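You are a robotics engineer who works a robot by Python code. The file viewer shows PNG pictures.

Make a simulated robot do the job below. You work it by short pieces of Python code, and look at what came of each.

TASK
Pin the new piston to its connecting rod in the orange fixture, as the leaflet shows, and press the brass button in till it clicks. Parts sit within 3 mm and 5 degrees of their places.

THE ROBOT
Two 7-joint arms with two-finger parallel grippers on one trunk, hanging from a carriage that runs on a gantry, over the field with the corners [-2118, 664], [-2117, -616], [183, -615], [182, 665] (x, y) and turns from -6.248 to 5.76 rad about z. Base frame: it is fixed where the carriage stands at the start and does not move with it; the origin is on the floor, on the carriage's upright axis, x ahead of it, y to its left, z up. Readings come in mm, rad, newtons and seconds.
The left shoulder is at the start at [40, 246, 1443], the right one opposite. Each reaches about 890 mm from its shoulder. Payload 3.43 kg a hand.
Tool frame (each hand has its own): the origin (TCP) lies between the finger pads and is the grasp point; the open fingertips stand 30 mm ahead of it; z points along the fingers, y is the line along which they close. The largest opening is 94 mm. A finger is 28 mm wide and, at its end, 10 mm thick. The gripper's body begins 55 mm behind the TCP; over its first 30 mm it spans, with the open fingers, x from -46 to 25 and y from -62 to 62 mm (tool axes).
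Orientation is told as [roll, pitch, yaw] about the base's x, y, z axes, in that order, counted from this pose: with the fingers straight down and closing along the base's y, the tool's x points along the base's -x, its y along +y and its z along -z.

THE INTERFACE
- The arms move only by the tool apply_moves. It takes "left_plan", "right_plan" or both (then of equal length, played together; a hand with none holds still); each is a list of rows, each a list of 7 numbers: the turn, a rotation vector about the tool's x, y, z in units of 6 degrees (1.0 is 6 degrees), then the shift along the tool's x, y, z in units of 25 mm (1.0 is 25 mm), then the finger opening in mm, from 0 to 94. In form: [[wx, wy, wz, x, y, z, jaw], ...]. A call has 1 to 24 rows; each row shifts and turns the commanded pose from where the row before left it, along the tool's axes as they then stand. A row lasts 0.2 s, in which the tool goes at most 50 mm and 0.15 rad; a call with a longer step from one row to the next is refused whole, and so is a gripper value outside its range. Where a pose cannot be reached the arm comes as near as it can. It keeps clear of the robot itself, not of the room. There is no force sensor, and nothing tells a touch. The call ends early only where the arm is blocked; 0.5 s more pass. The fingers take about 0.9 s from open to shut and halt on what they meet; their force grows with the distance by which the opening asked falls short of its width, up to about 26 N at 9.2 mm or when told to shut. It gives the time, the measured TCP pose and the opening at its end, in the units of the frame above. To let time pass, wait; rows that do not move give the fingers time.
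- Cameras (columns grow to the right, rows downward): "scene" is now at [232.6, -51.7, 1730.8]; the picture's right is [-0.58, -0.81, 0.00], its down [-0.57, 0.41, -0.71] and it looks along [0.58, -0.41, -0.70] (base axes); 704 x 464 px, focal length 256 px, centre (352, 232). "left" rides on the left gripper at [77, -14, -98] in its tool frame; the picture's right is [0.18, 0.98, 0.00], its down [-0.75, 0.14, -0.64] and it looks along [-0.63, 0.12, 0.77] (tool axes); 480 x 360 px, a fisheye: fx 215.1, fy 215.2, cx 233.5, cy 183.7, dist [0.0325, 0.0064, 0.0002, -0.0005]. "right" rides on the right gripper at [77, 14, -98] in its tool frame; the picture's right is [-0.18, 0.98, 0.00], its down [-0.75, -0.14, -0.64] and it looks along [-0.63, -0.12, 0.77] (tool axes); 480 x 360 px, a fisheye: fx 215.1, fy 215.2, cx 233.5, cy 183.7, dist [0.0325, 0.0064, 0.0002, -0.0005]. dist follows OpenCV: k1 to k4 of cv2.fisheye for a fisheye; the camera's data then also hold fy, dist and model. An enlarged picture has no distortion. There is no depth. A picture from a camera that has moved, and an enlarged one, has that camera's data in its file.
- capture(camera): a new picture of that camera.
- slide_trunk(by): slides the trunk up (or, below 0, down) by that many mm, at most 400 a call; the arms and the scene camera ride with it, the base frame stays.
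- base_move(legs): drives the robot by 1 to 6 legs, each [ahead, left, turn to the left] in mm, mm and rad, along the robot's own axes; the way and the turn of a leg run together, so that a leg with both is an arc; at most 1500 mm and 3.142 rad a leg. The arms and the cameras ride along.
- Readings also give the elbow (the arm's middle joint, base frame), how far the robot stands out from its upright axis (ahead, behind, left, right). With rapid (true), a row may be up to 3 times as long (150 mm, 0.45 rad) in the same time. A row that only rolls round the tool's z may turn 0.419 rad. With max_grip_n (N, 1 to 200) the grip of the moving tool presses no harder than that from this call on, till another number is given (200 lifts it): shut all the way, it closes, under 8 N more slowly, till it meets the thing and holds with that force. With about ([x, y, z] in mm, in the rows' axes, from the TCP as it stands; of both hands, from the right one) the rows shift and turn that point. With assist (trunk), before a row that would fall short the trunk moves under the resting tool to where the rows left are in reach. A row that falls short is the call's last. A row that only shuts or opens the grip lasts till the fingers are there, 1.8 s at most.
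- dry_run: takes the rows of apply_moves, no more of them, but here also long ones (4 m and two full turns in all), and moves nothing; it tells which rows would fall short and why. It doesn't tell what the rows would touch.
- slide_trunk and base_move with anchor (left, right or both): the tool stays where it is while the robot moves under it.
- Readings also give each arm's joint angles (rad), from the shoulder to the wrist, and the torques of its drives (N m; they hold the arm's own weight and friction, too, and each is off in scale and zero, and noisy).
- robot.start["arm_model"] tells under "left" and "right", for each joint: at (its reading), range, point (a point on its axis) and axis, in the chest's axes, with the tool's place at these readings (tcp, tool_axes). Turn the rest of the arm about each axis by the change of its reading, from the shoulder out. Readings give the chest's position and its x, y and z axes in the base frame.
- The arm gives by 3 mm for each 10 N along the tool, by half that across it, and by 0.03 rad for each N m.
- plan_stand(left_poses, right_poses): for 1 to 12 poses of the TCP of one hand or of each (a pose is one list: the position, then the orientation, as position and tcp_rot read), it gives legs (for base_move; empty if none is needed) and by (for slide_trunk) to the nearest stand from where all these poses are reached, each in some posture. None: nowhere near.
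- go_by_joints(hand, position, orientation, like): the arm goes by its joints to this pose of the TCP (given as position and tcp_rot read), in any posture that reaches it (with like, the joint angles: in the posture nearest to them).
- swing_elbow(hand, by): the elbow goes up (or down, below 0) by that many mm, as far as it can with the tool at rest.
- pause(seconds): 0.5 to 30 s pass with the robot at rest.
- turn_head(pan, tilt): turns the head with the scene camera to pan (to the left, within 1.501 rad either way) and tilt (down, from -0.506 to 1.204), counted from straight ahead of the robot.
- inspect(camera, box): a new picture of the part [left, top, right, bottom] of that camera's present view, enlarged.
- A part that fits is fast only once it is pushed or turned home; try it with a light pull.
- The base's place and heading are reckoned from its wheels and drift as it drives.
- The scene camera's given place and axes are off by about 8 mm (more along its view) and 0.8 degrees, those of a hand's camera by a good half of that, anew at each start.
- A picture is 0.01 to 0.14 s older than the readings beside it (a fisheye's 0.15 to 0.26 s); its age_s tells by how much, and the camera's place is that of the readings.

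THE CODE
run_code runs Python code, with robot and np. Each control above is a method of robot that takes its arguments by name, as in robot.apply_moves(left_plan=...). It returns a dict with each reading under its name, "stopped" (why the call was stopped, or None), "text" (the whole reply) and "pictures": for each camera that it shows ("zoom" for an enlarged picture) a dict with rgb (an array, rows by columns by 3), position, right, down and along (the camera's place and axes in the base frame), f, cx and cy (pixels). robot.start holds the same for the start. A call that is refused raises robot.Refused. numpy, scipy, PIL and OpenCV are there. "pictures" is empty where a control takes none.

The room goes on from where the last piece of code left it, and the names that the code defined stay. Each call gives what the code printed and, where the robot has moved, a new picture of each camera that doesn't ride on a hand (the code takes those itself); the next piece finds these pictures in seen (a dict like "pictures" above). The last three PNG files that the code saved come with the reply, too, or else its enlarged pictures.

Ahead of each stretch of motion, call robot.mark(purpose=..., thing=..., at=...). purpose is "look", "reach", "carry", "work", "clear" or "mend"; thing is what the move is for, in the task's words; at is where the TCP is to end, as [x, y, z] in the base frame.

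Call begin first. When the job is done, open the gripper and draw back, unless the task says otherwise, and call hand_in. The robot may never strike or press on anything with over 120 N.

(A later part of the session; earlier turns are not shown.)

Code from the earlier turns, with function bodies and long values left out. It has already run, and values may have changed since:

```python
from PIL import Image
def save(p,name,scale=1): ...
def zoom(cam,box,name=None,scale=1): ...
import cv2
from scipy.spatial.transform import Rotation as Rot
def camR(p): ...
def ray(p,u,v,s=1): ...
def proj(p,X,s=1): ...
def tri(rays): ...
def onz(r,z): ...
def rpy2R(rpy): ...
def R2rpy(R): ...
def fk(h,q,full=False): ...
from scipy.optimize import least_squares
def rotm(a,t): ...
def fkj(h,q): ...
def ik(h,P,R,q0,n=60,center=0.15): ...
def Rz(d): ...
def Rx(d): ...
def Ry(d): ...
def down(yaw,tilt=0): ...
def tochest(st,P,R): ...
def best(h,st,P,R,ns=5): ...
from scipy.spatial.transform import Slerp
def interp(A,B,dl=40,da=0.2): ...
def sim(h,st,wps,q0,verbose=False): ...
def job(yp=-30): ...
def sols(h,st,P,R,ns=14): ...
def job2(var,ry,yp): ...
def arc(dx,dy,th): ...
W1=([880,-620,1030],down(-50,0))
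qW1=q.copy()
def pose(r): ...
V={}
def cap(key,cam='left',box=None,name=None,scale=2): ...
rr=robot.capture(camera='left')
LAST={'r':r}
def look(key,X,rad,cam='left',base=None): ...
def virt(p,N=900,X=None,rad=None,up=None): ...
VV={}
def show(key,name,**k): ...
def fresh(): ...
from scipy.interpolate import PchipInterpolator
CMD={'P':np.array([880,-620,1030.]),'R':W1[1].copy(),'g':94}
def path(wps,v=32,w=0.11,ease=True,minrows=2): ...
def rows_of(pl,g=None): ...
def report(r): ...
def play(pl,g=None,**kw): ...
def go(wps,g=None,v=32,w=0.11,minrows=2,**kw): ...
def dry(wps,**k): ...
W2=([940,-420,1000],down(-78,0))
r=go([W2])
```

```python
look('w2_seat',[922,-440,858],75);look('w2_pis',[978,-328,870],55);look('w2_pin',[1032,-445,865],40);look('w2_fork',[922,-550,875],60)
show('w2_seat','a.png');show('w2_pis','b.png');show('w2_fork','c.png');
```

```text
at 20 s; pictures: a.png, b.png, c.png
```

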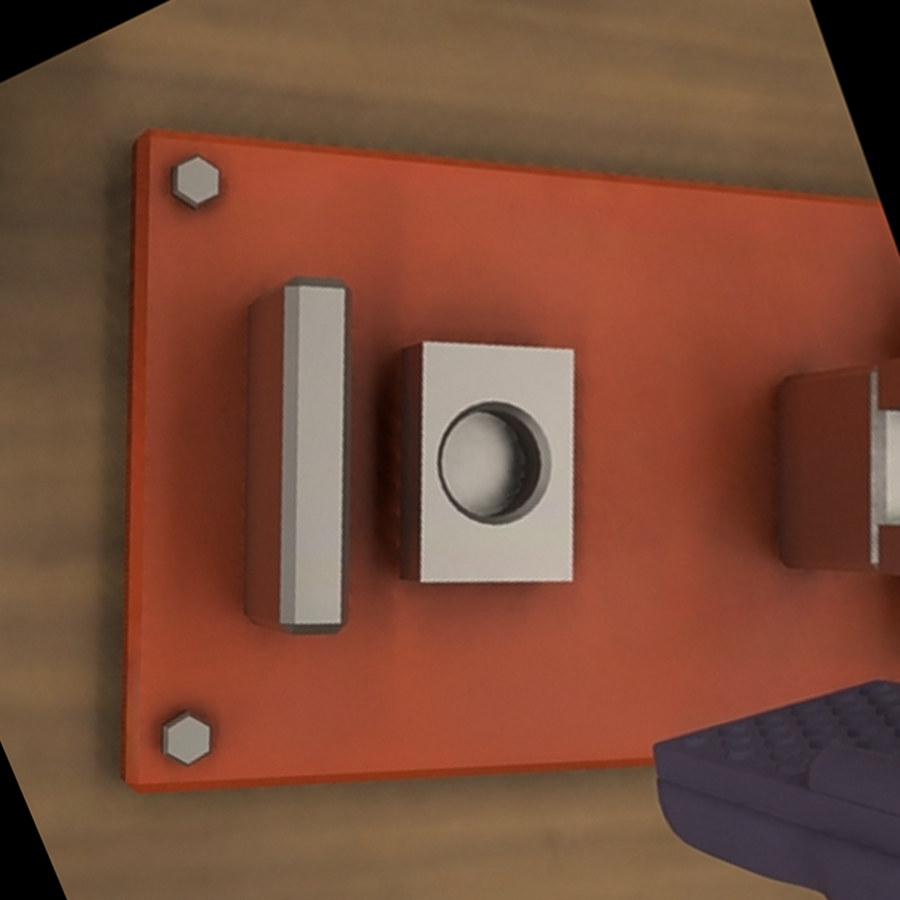

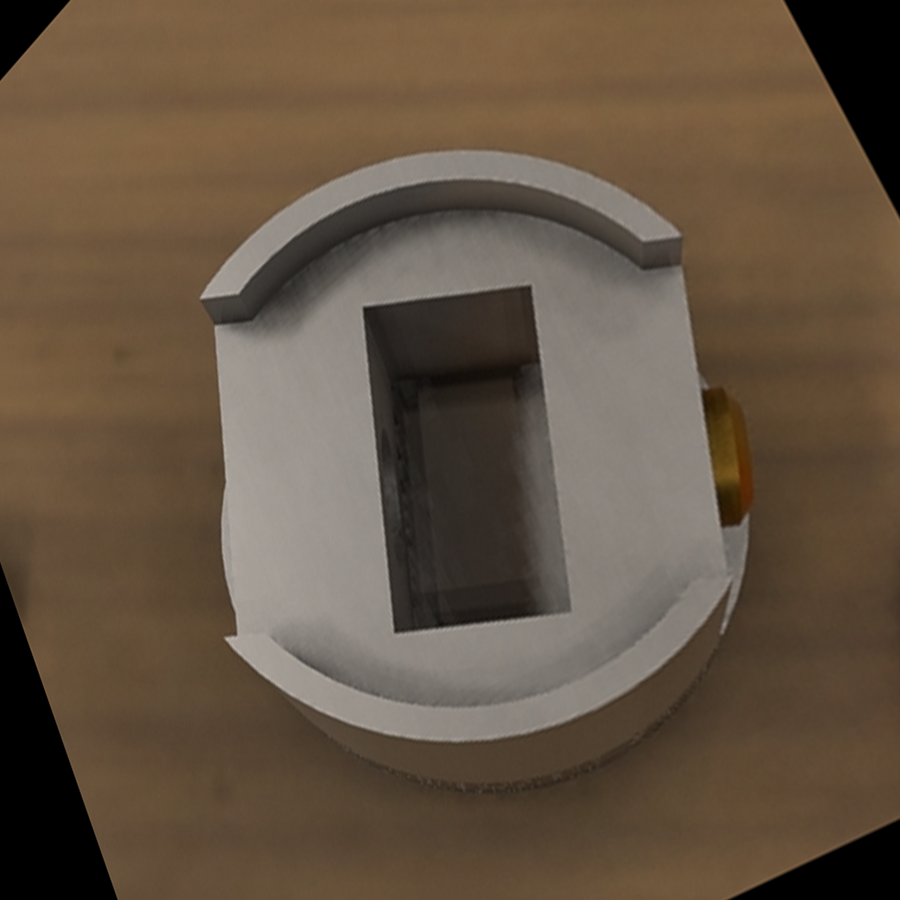

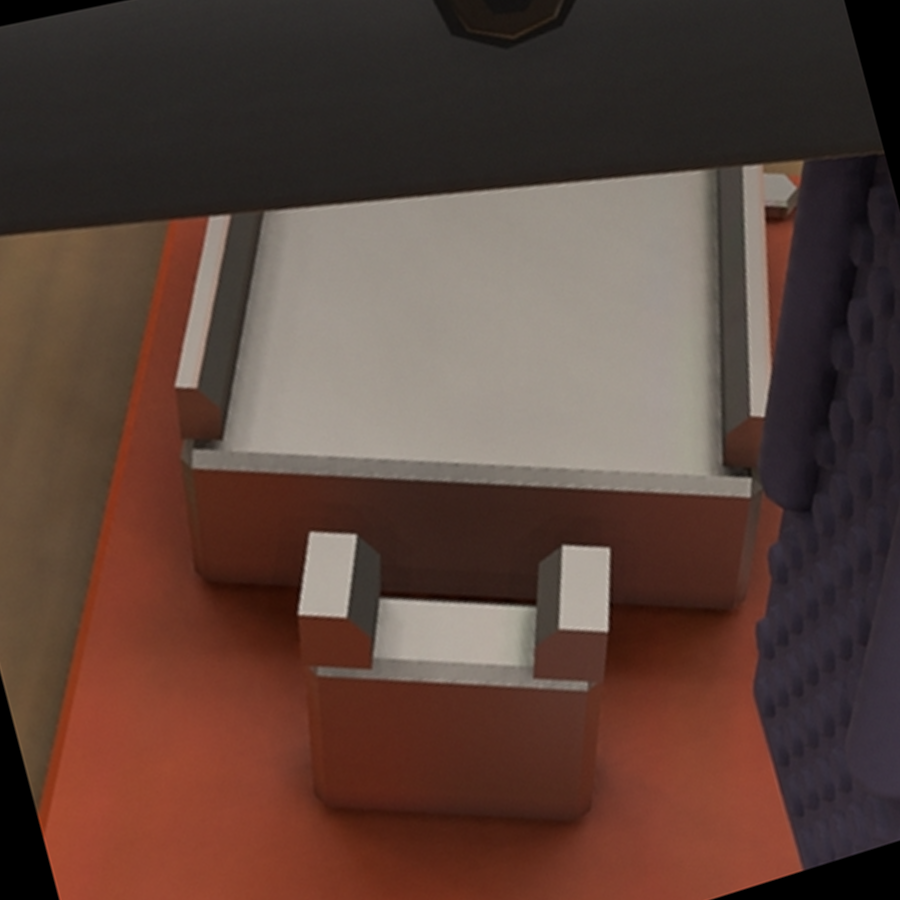

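```python
OBS={}
OBS['w1_seat']=dict(boltFL=(434,270),boltNL=(429,783),seatFL=(608,354),seatFR=(773,325),seatNR=(787,576),seatNL=(615,597),hole=(691,461),stopFL=(420,317),stopFR=(460,310),stopNR=(457,622),stopNL=(416,626))
OBS['w1_pis']=dict(pkFL=(666,507),pkFR=(785,602),pkNR=(501,757),pkNL=(387,654),skFL=(570,366),skNL=(289,505),skNR=(613,795),flNR=(611,858),flFL=(569,428),flFR=(897,692),btn=(205,487))
OBS['w1_tray']=dict(fFoL=(145,365),fFoR=(217,367),fFiR=(217,395),fFiL=(144,393),fNiL=(130,525),fNiR=(205,527),fNoR=(203,559),fNoL=(127,557),rFoL=(372,282),rFiL=(372,295),rNiL=(359,676),rNoL=(358,690))
OBS['w2_seat']=dict(boltFL=(196,180),boltNL=(187,738),seatFL=(423,342),seatFR=(574,350),seatNR=(573,581),seatNL=(421,582),hole=(495,462),stopFL=(300,286),stopFR=(345,289),stopNR=(341,624),stopNL=(295,624))
OBS['w2_pis']=dict(pkFL=(363,307),pkFR=(531,285),pkNR=(571,611),pkNL=(394,633),skFL=(200,299),skFR=(682,236),skNR=(731,576),skNL=(224,638),flFL=(215,323),flFR=(682,264))
OBS['w2_fork']=dict(fNoR=(309,532),fNiR=(357,534),fNiL=(348,616),fNoL=(299,614),fFiR=(562,546),fFoR=(610,548),fFoL=(609,631),fFiL=(559,629),rNoL=(176,386),rNiL=(197,387),rFiL=(750,417))
names=sorted({n for o in OBS.values() for n in o})
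for n in names:
    rs=[ray(VV[k],*o[n]) for k,o in OBS.items() if n in o]
    if len(rs)>1: print(n,*tri(rs))
show('s2_seat','a.png');show('s2_pis','b.png');show('s2_tray','c.png');
```

```text
boltFL [ 974.93 -406.06  820.22] [2.7, 2.7]
boltNL [ 873.98 -405.07  821.03] [3.0, 3.0]
fFiL [ 918.86 -527.33  878.86] [14.4, 14.4]
fFiR [ 918.7  -540.72  879.19] [14.4, 14.4]
fFoL [ 916.59 -525.75  886.06] [19.2, 19.2]
fFoR [ 916.4  -538.69  886.52] [19.1, 19.1]
fNiL [ 925.27 -530.78  856.63] [10.1, 10.1]
fNiR [ 925.35 -545.37  856.27] [10.1, 10.1]
fNoL [ 926.01 -530.81  853.98] [16.3, 16.3]
fNoR [ 926.17 -545.66  853.37] [16.3, 16.3]
flFL [1003.92 -295.69  853.92] [2.6, 2.6]
flFR [1009.82 -358.49  854.76] [2.3, 2.3]
hole [ 923.65 -461.27  829.93] [2.7, 2.7]
pkFL [1005.45 -315.85  854.36] [2.6, 2.6]
pkFR [1007.76 -338.43  854.52] [2.5, 2.5]
pkNL [ 961.09 -320.71  854.9 ] [2.9, 2.9]
pkNR [ 963.33 -343.19  855.41] [2.8, 2.8]
rFiL [ 908.35 -557.05  907.76] [32.4, 32.4]
rNiL [ 925.38 -575.47  848.3 ] [36.6, 36.6]
rNoL [ 925.16 -574.51  849.87] [39.5, 39.5]
seatFL [ 945.83 -446.7   830.36] [2.8, 2.8]
seatFR [ 945.4  -477.55  830.65] [2.7, 2.7]
seatNL [ 901.39 -446.36  830.06] [2.8, 2.8]
seatNR [ 901.1  -477.16  830.47] [2.7, 2.7]
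skFL [1003.51 -295.88  864.45] [2.7, 2.7]
skNL [ 958.89 -300.94  865.08] [3.0, 3.0]
skNR [ 965.41 -362.85  865.09] [2.9, 2.9]
stopFL [ 952.15 -418.11  847.91] [2.7, 2.7]
stopFR [ 952.04 -426.07  847.71] [2.7, 2.7]
stopNL [ 895.62 -417.4   848.24] [2.9, 2.9]
stopNR [ 895.4  -425.33  848.38] [2.8, 2.8]
at 20 s; pictures: a.png, b.png, c.png
```

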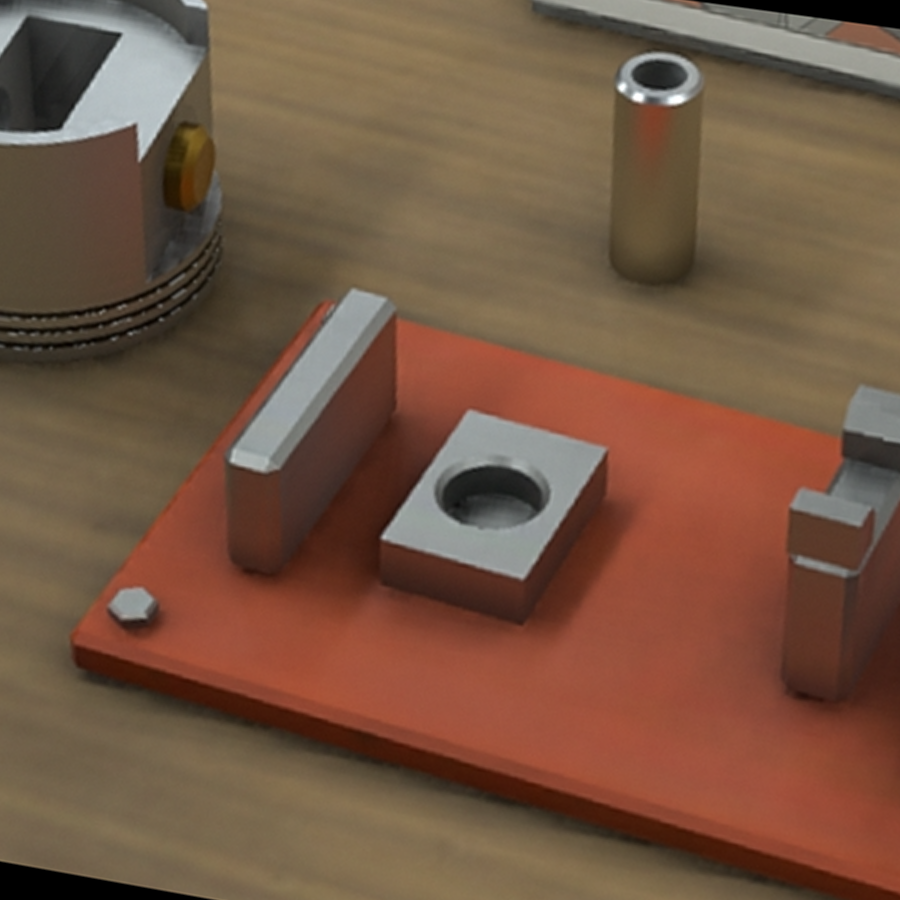

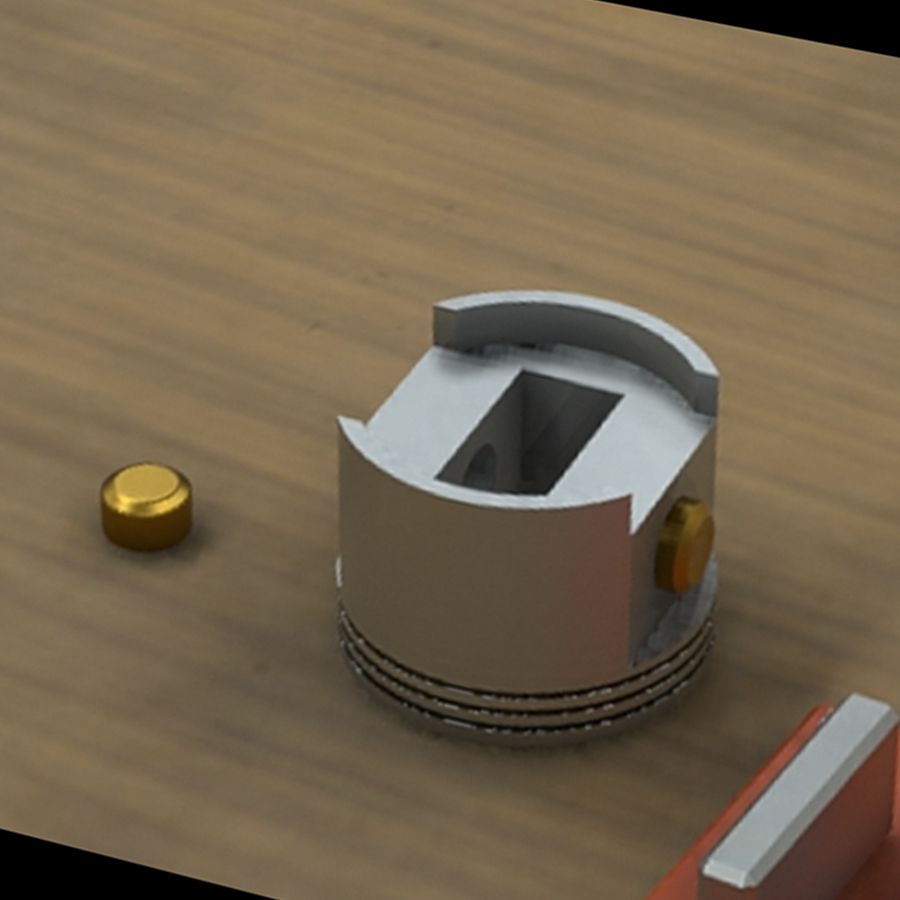

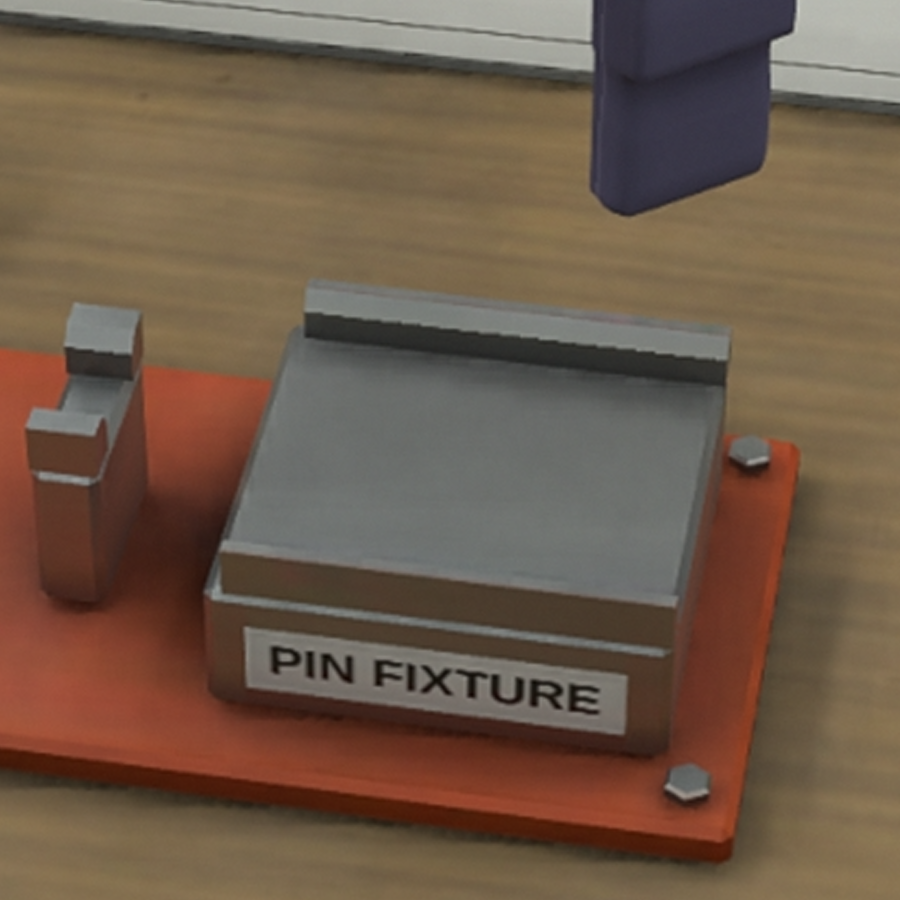

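```python
OBS['w2_fork']={ {'fN':'fF','fF':'fN','rN':'rF','rF':'rN'}[k[:2]]+k[2:]:v for k,v in OBS['w2_fork'].items()}
OBS['s2_seat']=dict(boltNL=(133,603),seatFL=(471,411),seatFR=(608,451),seatNR=(524,578),seatNL=(381,538),hole=(492,492),stopFL=(352,290),stopFR=(387,298),stopNR=(268,460),stopNL=(233,451),pin=(659,73))
OBS['s2_pis']=dict(pkFL=(523,370),pkFR=(624,395),pkNL=(436,478),skFL=(434,304),skNL=(338,417),skNR=(632,494),skFR=(718,377),flNR=(634,537),flFL=(434,346),btn=(147,482))
OBS['s2_tray']=dict(boltFR=(749,449),boltNR=(687,778),fFoL=(75,304),fFoR=(141,310),fNoL=(27,428),fNoR=(96,436),fNiL=(34,408),fNiR=(103,415),rFoL=(310,280),rFoR=(730,326),rNoL=(220,553),rNoR=(676,607))
W3=([976,-285,935],down(-83,-20))
dry([W3])
r=go([W3])
fresh();save(V['_left'],'a.png',2)
print((V['_left']['position']-pose(r)[0])@pose(r)[1],(V['_left']['position']-CMD['P'])@CMD['R'])
look('w3_pis',[984,-329,845],55);look('w3_seat',[923,-460,830],75);look('w3_pin',[1035,-452,835],45);look('w3_btn',[973,-243,820],30)
show('w3_pis','b.png');show('w3_seat','c.png');
```

```text
7 every row is in reach
stopped None pos [ 974.9 -285.   936.2] err [-1.1  0.   1.2] rot err(deg) [ 0.02 -0.16  0.09] grip 93.7 q [0.773, 2.204, -1.777, 1.007, -0.661, 1.129, 0.684] tq [-8.63, 18.95, 2.88, -6.82, 0.16, 0.22, -0.23] chest 1125.4
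["left joints allow a turn about the tool's z of: [5.236, -2.967]"]
[ 77.19 -13.4  -96.34] [ 76.89 -14.84 -97.48]
at 22 s; pictures: scene, a.png, b.png, c.png
```

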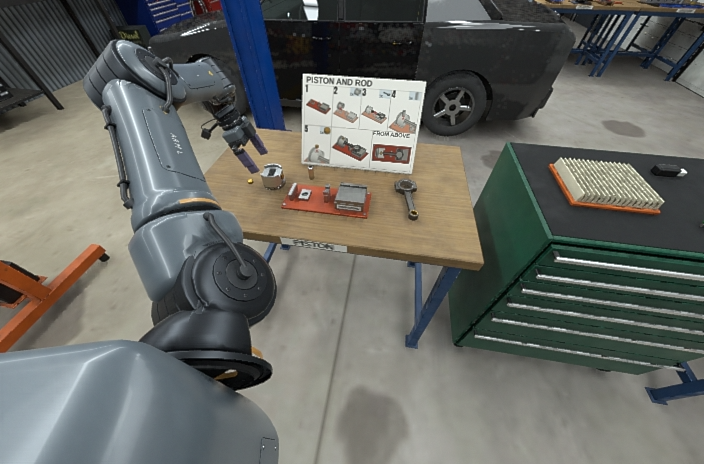

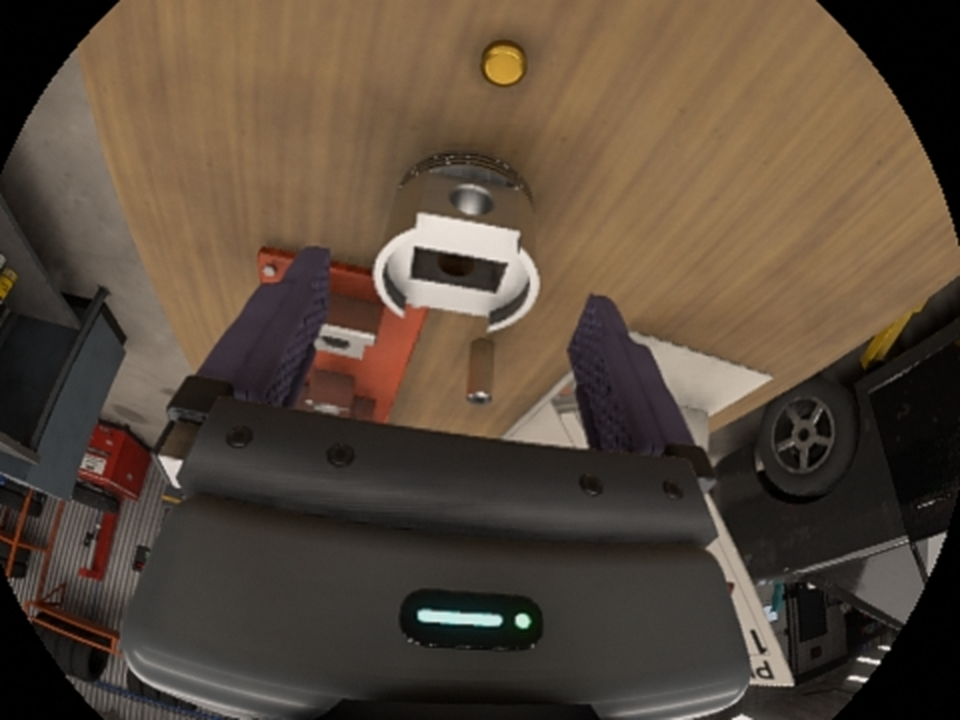

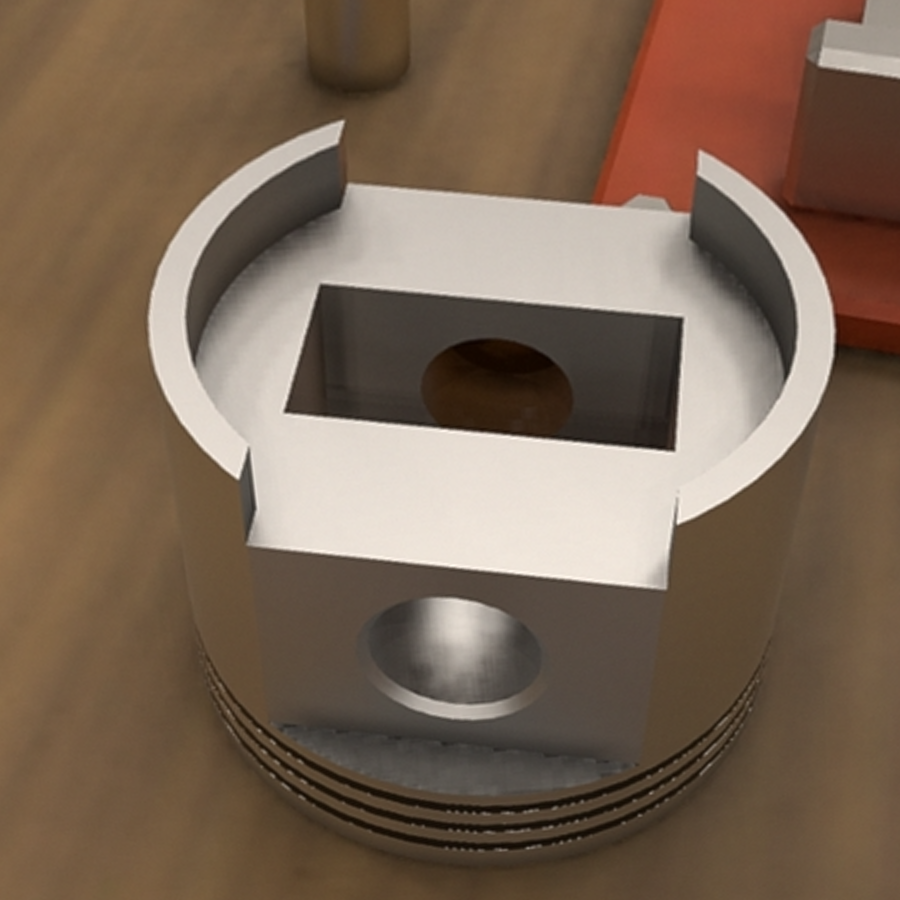

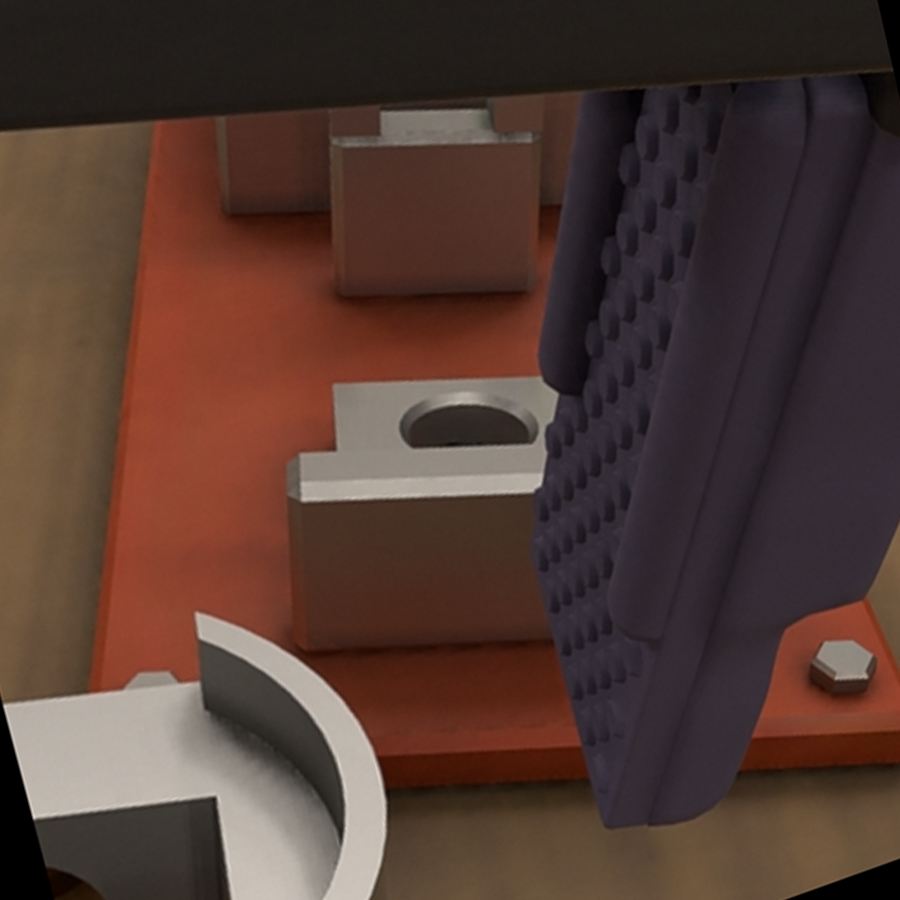

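```python
OBS['w3_pis']=dict(pkFR=(320,284),pkNR=(685,317),pkNL=(676,451),pkFL=(284,412),skFR=(345,120),skNR=(698,149),skFL=(238,478),skNL=(677,525),flFL=(247,545),flNL=(667,589),flFR=(347,183))
OBS['w3_seat']=dict(seatFR=(332,383),boltNL=(843,658),stopFR=(300,453),stopFL=(300,482),skNR=(195,611),pkNR=(217,796))
ims=[]
for k in ('w1_pin','w2_pin','w3_pin','w3_btn'):
    q=virt(V[k],N=500);VV[k]=q;ims.append(q['rgb'])
Image.fromarray(np.vstack([np.hstack(ims[:2]),np.hstack(ims[2:])])).save('a.png')
cap('fingA',box=[110,112,180,202],name='b.png');cap('fingB',box=[270,138,350,228],name='c.png')
```

```text
at 22 s; pictures: a.png, b.png, c.png
```

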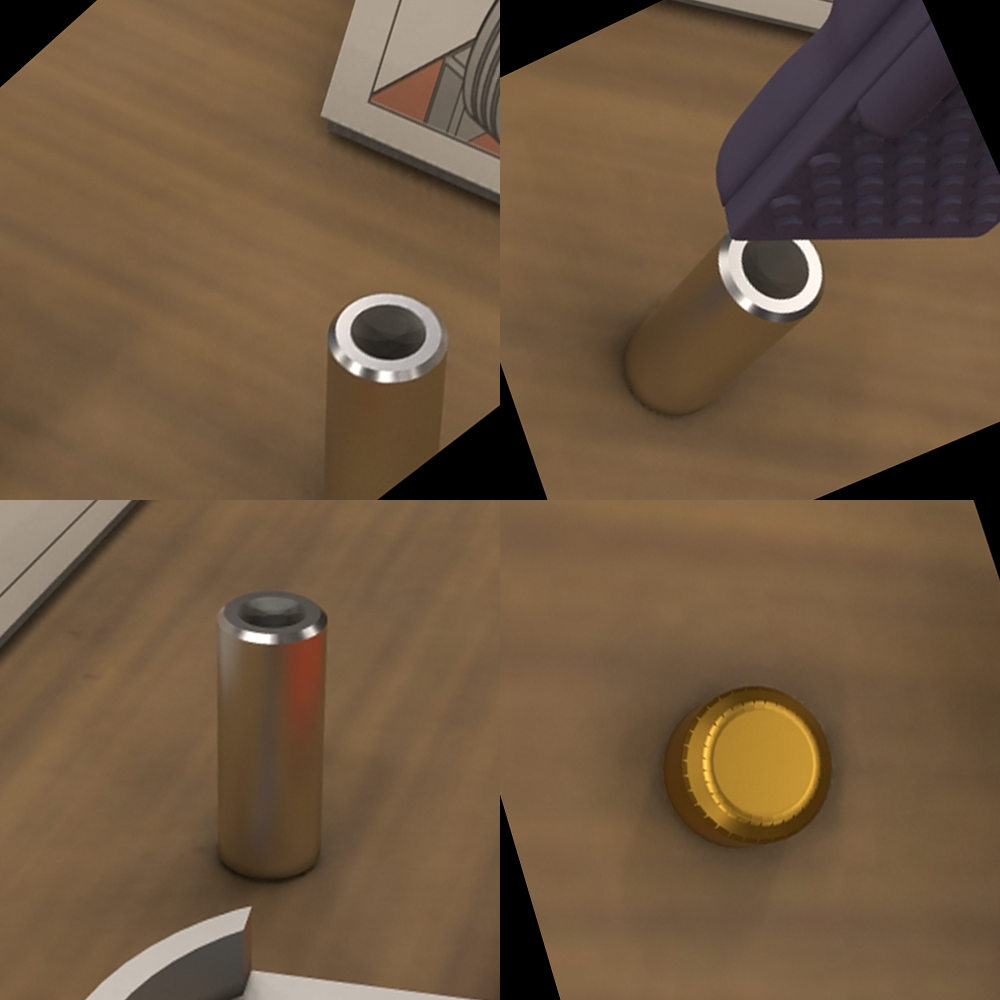

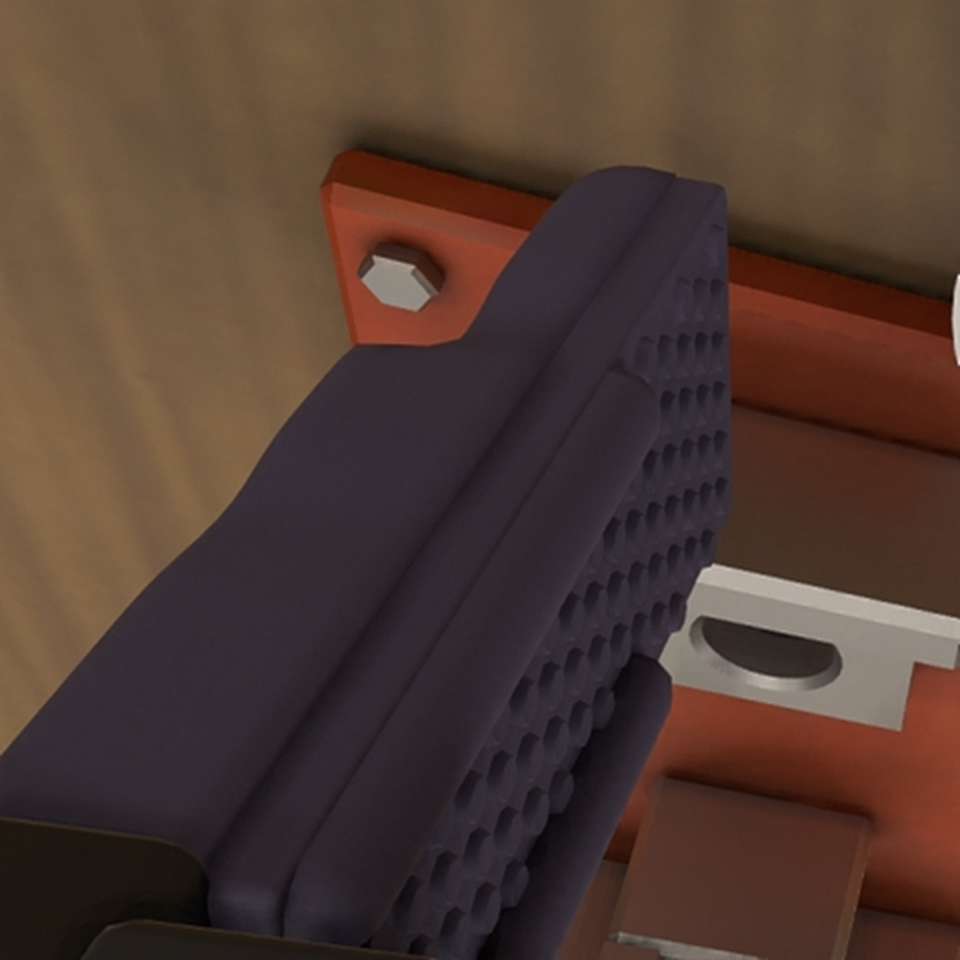

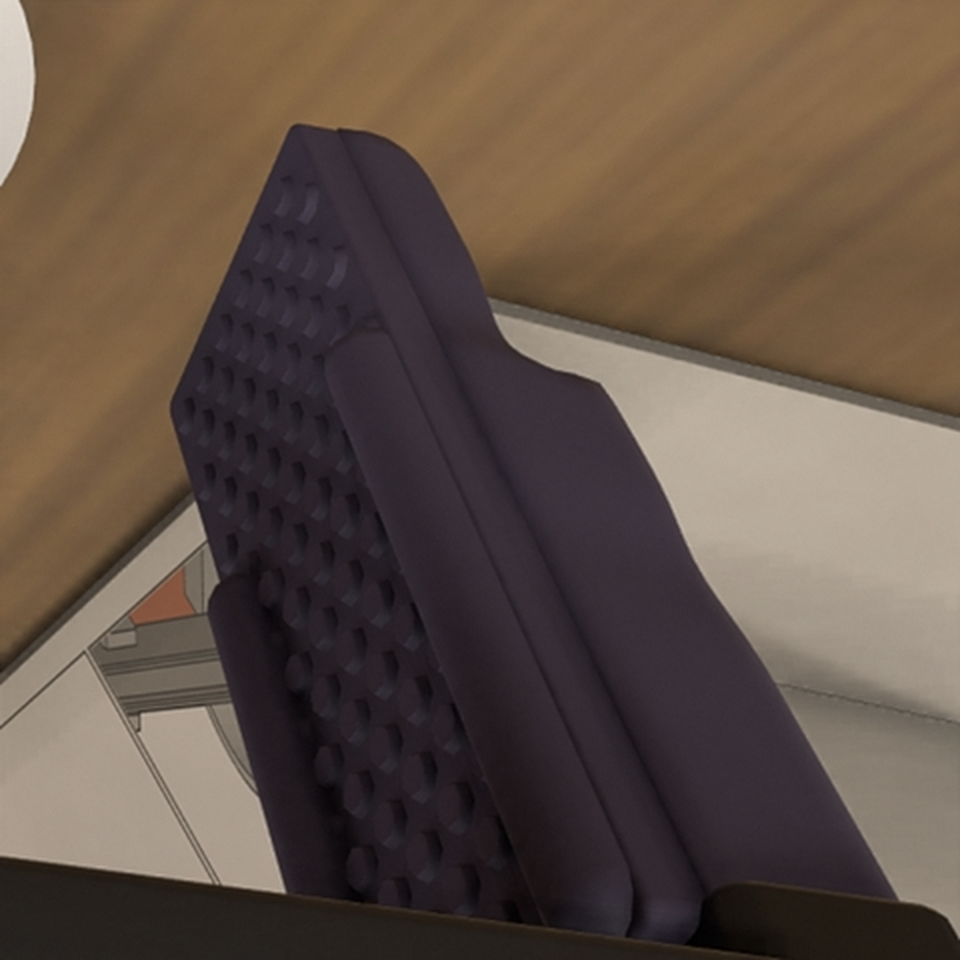

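```python
OBS['w1_pin']=dict(pin=(388,331));OBS['w2_pin']=dict(pin=(275,265));OBS['w3_pin']=dict(pin=(272,111));OBS['w3_btn']=dict(btn=(264,263))
yw,tl=np.radians(10.62),np.radians(39.9)
al=np.array([-np.sin(tl)*np.cos(yw),np.sin(tl)*np.sin(yw),np.cos(tl)]);rt=np.array([np.sin(yw),np.cos(yw),0]);MR=np.array([rt,np.cross(al,rt),al]).T;MT=np.array([77.,-14.4,-98])
def toolof(p):
    p=p.get('src',p);R=camR(p)@MR.T;return np.array(p['position'])-R@MT,R
def camdir(q,u,v,s=1):
    src=q.get('src',q);return camR(src).T@ray(q,u,v,s)[1]
FING=[('fingA',(725,186),1,-1),('fingA',(731,503),-1,-1),('fingB',(296,123),1,1),('fingB',(169,408),-1,1)]
LEVEL=[['boltFL','boltNL','boltFR','boltNR'],['seatFL','seatFR','seatNL','seatNR','hole'],['stopFL','stopFR','stopNL','stopNR'],['pkFL','pkFR','pkNL','pkNR','flFL','flFR','flNL','flNR'],['skFL','skFR','skNL','skNR'],['fFoL','fFoR','fFiL','fFiR','fNoL','fNoR','fNiL','fNiR'],['rFoL','rFiL','rNoL','rNiL','rFoR','rNoR']]
CAL={}
def rv(x): return Rot.from_rotvec(x).as_matrix()
def BA(sp=0.4,sr=0.08,verbose=True,fing=True):
    cnt={}
    for k,o in OBS.items():
        for n in o: cnt.setdefault(n,set()).add(k.split('_')[0])
    lev={n for L in LEVEL for n in L}
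    names=[n for n in cnt if len(cnt[n])>1 or n in lev]
    stops=sorted({k.split('_')[0] for k in OBS})
    X0=[]
    for n in names:
        if n in CAL.get('X',{}): X0.append(CAL['X'][n]);continue
        rs=[ray(VV[k],*o[n]) for k,o in OBS.items() if n in o]
        X0.append(tri(rs)[0] if len(cnt[n])>1 else onz(rs[0],850))
    ob=[(k,n,stops.index(k.split('_')[0]),names.index(n),camdir(VV[k],*o[n]),VV[k]['src']) for k,o in OBS.items() for n in o if n in names]
    Rc=np.array([camR(o[5]) for o in ob]);Pc=np.array([o[5]['position'] for o in ob]);D=np.array([o[4] for o in ob]);si=np.array([o[2] for o in ob]);ni=np.array([o[3] for o in ob]);sc=np.array([o[5]['cam']=='scene' for o in ob]).astype(int)
    E1=np.cross(D,[0,1.,0]);E1/=np.linalg.norm(E1,axis=1)[:,None];E2=np.cross(D,E1)
    FD=[camdir(V[k],*uv,2) for k,uv,a,b in FING]
    ns=len(stops)
    def unpack(x): return x[:12].reshape(2,6),x[12:14],x[14:14+6*ns].reshape(ns,6),x[14+6*ns:].reshape(-1,3)
    def res(x,raw=False):
        m,fg,s,X=unpack(x)
        c=np.einsum('nji,nj->ni',Rc,X[ni]-Pc)
        c=np.einsum('nji,nj->ni',Rot.from_rotvec(np.radians(s[si,:3])).as_matrix(),c-s[si,3:])
        c=np.einsum('nji,nj->ni',Rot.from_rotvec(np.radians(m[sc,:3])).as_matrix(),c-m[sc,3:])
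        e=np.c_[(c*E1).sum(1),(c*E2).sum(1)]
        if raw: return e
        sig=0.08+np.linalg.norm(c,axis=1)*np.where(sc,0.0003,0.0005)
        out=[(e/sig[:,None]).ravel(),m[0,:3]/0.5,m[0,3:]/4,m[1,:3]/0.8,m[1,3:]/8,(s[:,:3]/sr).ravel(),(s[:,3:]/sp).ravel(),[(fg[0]-13.7)/0.5,(fg[1]-48)/2]]
        for L in LEVEL:
            z=np.array([X[names.index(n),2] for n in L if n in names]);out.append((z-z.mean())/0.1)
        if fing:
          for (k,uv,a,b),d in zip(FING,FD):
            c=rv(np.radians(m[0,:3])).T@(MR.T@(np.array([a*fg[0],b*fg[1],29.8])-MT)-m[0,3:]);out.append((c-d*(c@d))/0.4)
        return np.concatenate(out)
    x0=np.r_[np.zeros(12),13.7,48,np.zeros(6*ns),np.ravel(X0)]
    so=least_squares(res,x0,loss='soft_l1',f_scale=2)
    m,fg,s,X=unpack(so.x);e=res(so.x,True)
    cov=np.linalg.pinv(so.jac.T@so.jac);sd=np.sqrt(np.diag(cov))
    CAL.update(m=m,fg=fg,s=dict(zip(stops,s)),X=dict(zip(names,X)))
    print('cost',so.cost,'n',len(so.fun),'mount',m,'sd',sd[:6],'fing',fg,'rms',np.sqrt((e**2).mean()))
    print('stops',CAL['s'])
    print('worst',[(ob[i][0],ob[i][1],e[i].round(2)) for i in np.argsort(-np.linalg.norm(e,axis=1))[:5]])
    if verbose:
        for n in sorted(names): print(n,CAL['X'][n],sd[14+6*ns+3*names.index(n):][:3])
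BA(fing=False,verbose=False)
BA()
```

```text
cost 29.180761007365348 n 317 mount [[ 0.35  0.32 -0.44  5.53  1.71 -6.24]
 [-0.42  0.61  0.1   4.21  4.1   9.02]] sd [0.13 0.18 0.15 2.67 2.05 3.39] fing [13.7 48. ] rms 0.13790679182519078
stops {'s2': array([-0.  ,  0.01,  0.  ,  0.01,  0.01,  0.02]), 'w1': array([-0.  ,  0.07,  0.02,  0.07,  0.04, -0.19]), 'w2': array([-0.03, -0.03, -0.07, -0.08,  0.07,  0.15]), 'w3': array([ 0.04, -0.03,  0.03,  0.05, -0.1 , -0.01])}
worst [('s2_pis', 'pkNL', array([ 0.56, -1.13])), ('s2_seat', 'seatFL', array([0.46, 0.09])), ('s2_seat', 'seatFR', array([0.06, 0.45])), ('s2_seat', 'seatNR', array([-0.1 , -0.43])), ('s2_seat', 'stopNL', array([-0.04,  0.34]))]
cost 30.457851099818814 n 329 mount [[ 0.39  0.47 -0.56  2.57  3.31 -8.29]
 [-0.42  0.45 -0.02  8.09  4.96  3.54]] sd [0.12 0.12 0.1  0.43 0.55 2.54] fing [13.58 47.76] rms 0.13959990490311946
stops {'s2': array([-0.  ,  0.  , -0.  ,  0.02,  0.01,  0.01]), 'w1': array([ 0.01,  0.07,  0.01,  0.05, -0.04, -0.25]), 'w2': array([-0.03, -0.02, -0.07,  0.  ,  0.11,  0.08]), 'w3': array([ 0.04, -0.02,  0.04,  0.06, -0.11,  0.1 ])}
worst [('s2_pis', 'pkNL', array([ 0.56, -1.15])), ('s2_seat', 'seatFL', array([0.46, 0.09])), ('s2_seat', 'seatFR', array([0.06, 0.46])), ('s2_seat', 'seatNR', array([-0.1 , -0.42])), ('s2_seat', 'stopNL', array([-0.04,  0.35]))]
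boltFL [ 973.28 -399.    829.47] [0.62 1.28 1.39]
boltFR [ 974.66 -660.89  829.49] [1.28 0.92 1.39]
boltNL [ 872.52 -399.54  829.5 ] [0.81 1.31 1.38]
boltNR [ 874.14 -661.33  829.49] [1.21 0.89 1.39]
btn [ 972.09 -236.57  828.3 ] [0.65 1.73 1.4 ]
fFiL [ 937.16 -523.56  872.91] [0.7  0.98 1.52]
fFiR [ 937.36 -537.71  872.89] [0.71 0.95 1.52]
fFoL [ 943.41 -523.28  872.91] [0.69 0.98 1.52]
fFoR [ 943.67 -537.31  872.91] [0.7  0.95 1.52]
fNiL [ 909.65 -523.47  872.9 ] [0.76 0.99 1.52]
fNiR [ 909.81 -537.54  872.9 ] [0.77 0.96 1.52]
fNoL [ 903.25 -523.59  872.91] [0.77 0.99 1.52]
fNoR [ 903.4  -537.67  872.9 ] [0.78 0.96 1.52]
flFL [1000.14 -289.48  864.66] [0.56 1.58 1.43]
flFR [1007.34 -351.48  864.66] [0.53 1.4  1.43]
flNL [ 956.01 -294.58  864.67] [0.61 1.59 1.43]
flNR [ 963.36 -356.79  864.67] [0.63 1.42 1.43]
hole [ 923.07 -454.85  838.28] [0.71 1.15 1.42]
pin [1034.87 -445.49  866.94] [0.53 1.15 1.49]
pkFL [1002.26 -309.31  864.67] [0.55 1.52 1.43]
pkFR [1004.87 -331.56  864.66] [0.53 1.46 1.43]
pkNL [ 958.38 -314.5   864.68] [0.6  1.52 1.43]
pkNR [ 960.91 -336.7   864.68] [0.58 1.45 1.43]
rFiL [ 963.86 -567.65  867.74] [0.71 0.89 1.53]
rFoL [ 966.91 -567.57  867.73] [0.71 0.89 1.53]
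rFoR [ 967.83 -655.76  867.72] [1.07 0.89 1.54]
rNiL [ 883.34 -567.85  867.7 ] [0.86 0.91 1.53]
rNoL [ 880.41 -567.82  867.7 ] [0.87 0.92 1.53]
rNoR [ 881.04 -656.59  867.72] [1.09 0.88 1.54]
seatFL [ 945.12 -440.1   838.3 ] [0.66 1.18 1.42]
seatFR [ 945.17 -470.88  838.29] [0.67 1.1  1.42]
seatNL [ 900.65 -440.37  838.3 ] [0.75 1.19 1.42]
seatNR [ 900.83 -471.13  838.32] [0.77 1.11 1.42]
skFL [1000.11 -289.57  874.76] [0.55 1.58 1.45]
skFR [1007.2  -351.26  874.73] [0.52 1.4  1.45]
skNL [ 955.94 -294.68  874.7 ] [0.6  1.58 1.45]
skNR [ 963.24 -356.41  874.72] [0.57 1.39 1.45]
stopFL [ 951.04 -411.38  856.4 ] [0.62 1.24 1.44]
stopFR [ 951.   -419.29  856.39] [0.62 1.22 1.44]
stopNL [ 894.46 -411.61  856.39] [0.75 1.26 1.44]
stopNR [ 894.37 -419.47  856.41] [0.75 1.24 1.44]
at 22 s; pictures: none, as the robot has not moved
```

```python
def cor(q,stop=None):
    # picture with corrected camera pose
    src=q.get('src',q);R=camR(src);P=np.array(src['position'],float)
    if stop in CAL['s']:
        s=CAL['s'][stop];P=P+R@s[3:];R=R@rv(np.radians(s[:3]))
    m=CAL['m'][int(src['cam']=='scene')];P=P+R@m[3:];R=R@rv(np.radians(m[:3]))
    Rq=R@camR(src).T@camR(q);o=dict(q);o.update(position=P,right=Rq[:,0],down=Rq[:,1],along=Rq[:,2]);return o
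def C(key): return cor(VV[key],key.split('_')[0])
def onpl(r,P,n):
    o,d=r;return o+d*((np.array(P)-o)@n)/(d@n)
X=CAL['X'];pc=np.mean([X[k] for k in('pkFL','pkFR','pkNL','pkNR')],0)
ex=(X['pkFL']+X['pkFR']+X['flFL']+X['flFR']-X['pkNL']-X['pkNR']-X['flNL']-X['flNR']);ex[2]=0;ex/=np.linalg.norm(ex);ey=np.cross([0,0,1],ex)
print('piston',pc,np.degrees(np.arctan2(ex[1],ex[0])))
def loc(P): d=P-pc;return np.array([d@ex,d@ey,P[2]])
c=C('w3_pis')
for uv in [(357,655),(548,665),(452,596),(455,720),(370,650),(541,662),(455,704),(270,724),(638,764)]: print(uv,loc(onpl(ray(c,*uv),pc+31.2*ey,ey)))
def oncyl(r,c,R):
    o,d=r;oo=(o-c)[:2];dd=d[:2];a=dd@dd;b=oo@dd;t=(-b-np.sqrt(b*b-a*(oo@oo-R*R)))/a;return o+t*d
print('crown',loc(oncyl(ray(c,490,866),pc,38.0)),loc(oncyl(ray(C('s2_pis'),530,746),pc,38.0)))
print('pin base',oncyl(ray(C('w3_pin'),268,380),X['pin'],8.5),oncyl(ray(C('s2_seat'),652,283),X['pin'],8.5))
print('btn base',oncyl(ray(C('s2_pis'),147,549),X['btn'],9),oncyl(ray(C('w1_pis'),205,586),X['btn'],9))
def wid(key,a,b,P):
    c=C(key);r1,r2=ray(c,*a),ray(c,*b);return np.linalg.norm(P-r1[0])*np.arccos(r1[1]@r2[1])
print('pin d',wid('w3_pin',(218,130),(327,130),X['pin']),'btn d',wid('w1_pis',(139,510),(271,510),X['btn']))
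c=C('w2_pis');print('fixed button',[loc(onz(ray(c,*uv),848)) for uv in [(750,455),(724,388),(738,525),(706,390)]])
c=C('w2_seat');print('hole',[onz(ray(c,*uv),838.3)-X['hole'] for uv in [(495,401),(495,524),(438,462),(552,462)]])
c=C('s2_seat');print('plate top',onpl(ray(c,521,622),X['seatNR'],np.array([1.,0,0])))
c=C('w2_fork');print('fork floor',onpl(ray(c,372,668),X['fFiL'],np.array([0,1.,0])),onpl(ray(c,534,678),X['fFiL'],np.array([0,1.,0])),onpl(ray(c,375,637),X['fFiL'],np.array([0,1.,0])),'tray',onpl(ray(c,221,441),X['rFiL'],np.array([0,1.,0])),onpl(ray(c,724,467),X['rFiL'],np.array([0,1.,0])))
```

```text
piston [ 981.61 -323.02  864.67] 6.721633120443174
(357, 655) [ 10.99  31.2  847.55]
(548, 665) [-10.41  31.2  849.52]
(452, 596) [  0.32  31.2  859.77]
(455, 720) [ -0.15  31.2  837.15]
(370, 650) [  9.48  31.2  848.73]
(541, 662) [ -9.62  31.2  849.92]
(455, 704) [ -0.13  31.2  840.29]
(270, 724) [ 22.    31.2  832.12]
(638, 764) [-21.7   31.2  832.43]
crown [ -5.4   37.61 816.75] [-34.5  -15.93 817.31]
pin base [1032.44 -437.34  816.46] [1027.03 -448.78  816.93]
btn base [ 964.48 -241.39  817.56] [ 967.38 -244.25  817.18]
pin d 18.811912248596066 btn d 19.02650209606606
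fixed button [array([ -0.13, -37.98, 848.  ]), array([  9.85, -35.86, 848.  ]), array([ -9.65, -34.95, 848.  ]), array([  9.89, -33.38, 848.  ])]
hole [array([11.58,  0.24,  0.02]), array([-11.54,  -0.07,   0.02]), array([-0.21, 11.51,  0.02]), array([  0.41, -11.67,   0.02])]
plate top [ 900.83 -470.64  827.21]
fork floor [ 934.21 -523.56  861.83] [ 912.51 -523.56  861.73] [ 933.66 -523.56  868.71] tray [ 961.09 -567.65  856.44] [ 886.31 -567.65  856.77]
at 22 s; pictures: none, as the robot has not moved
```

```python
ZT=816.7
c=C('w2_pis');print('pocket floor',loc(onpl(ray(c,397,379),X['pkFL'],ex)),loc(onpl(ray(c,537,364),X['pkFL'],ex)))
Rg=down(6.72-90,-50);Pg=np.array([pc[0],pc[1],851.0])
pre=(Pg-Rg[:,2]*72,Rg);print(pre[0])
dry([pre,(Pg,Rg)])
robot.mark(purpose='reach',thing='piston',at=[float(a) for a in Pg])
r=go([pre])
fresh();save(V['_left'],'a.png',2)
print(toolof(V['_left'])[0]-CMD['P'],np.degrees(Rot.from_matrix(toolof(V['_left'])[1]@CMD['R'].T).as_rotvec()))
look('w4_pis',[981.6,-323,850],58);look('w4_btn',[972,-236.6,825],22)
show('w4_pis','b.png');show('w4_btn','c.png',N=500);
```

```text
pocket floor [ 22.12  10.21 833.7 ] [ 22.12 -10.6  832.39]
[ 975.15 -268.24  897.28]
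9 every row is in reach
stopped None pos [ 973.8 -267.9  898.2] err [-1.35  0.34  0.92] rot err(deg) [ 0.16 -0.09 -0.13] grip 93.7 q [1.401, 2.098, -2.229, 0.555, -0.447, 1.59, 0.691] tq [-11.57, 4.82, 1.59, -5.8, 0.55, 0.6, -0.17] chest 1125.3
["left joints allow a turn about the tool's z of: [4.363, -1.92]"]
[-1.67  0.02  0.84] [ 0.17 -0.19 -0.  ]
at 24 s; pictures: scene, a.png, b.png, c.png
```

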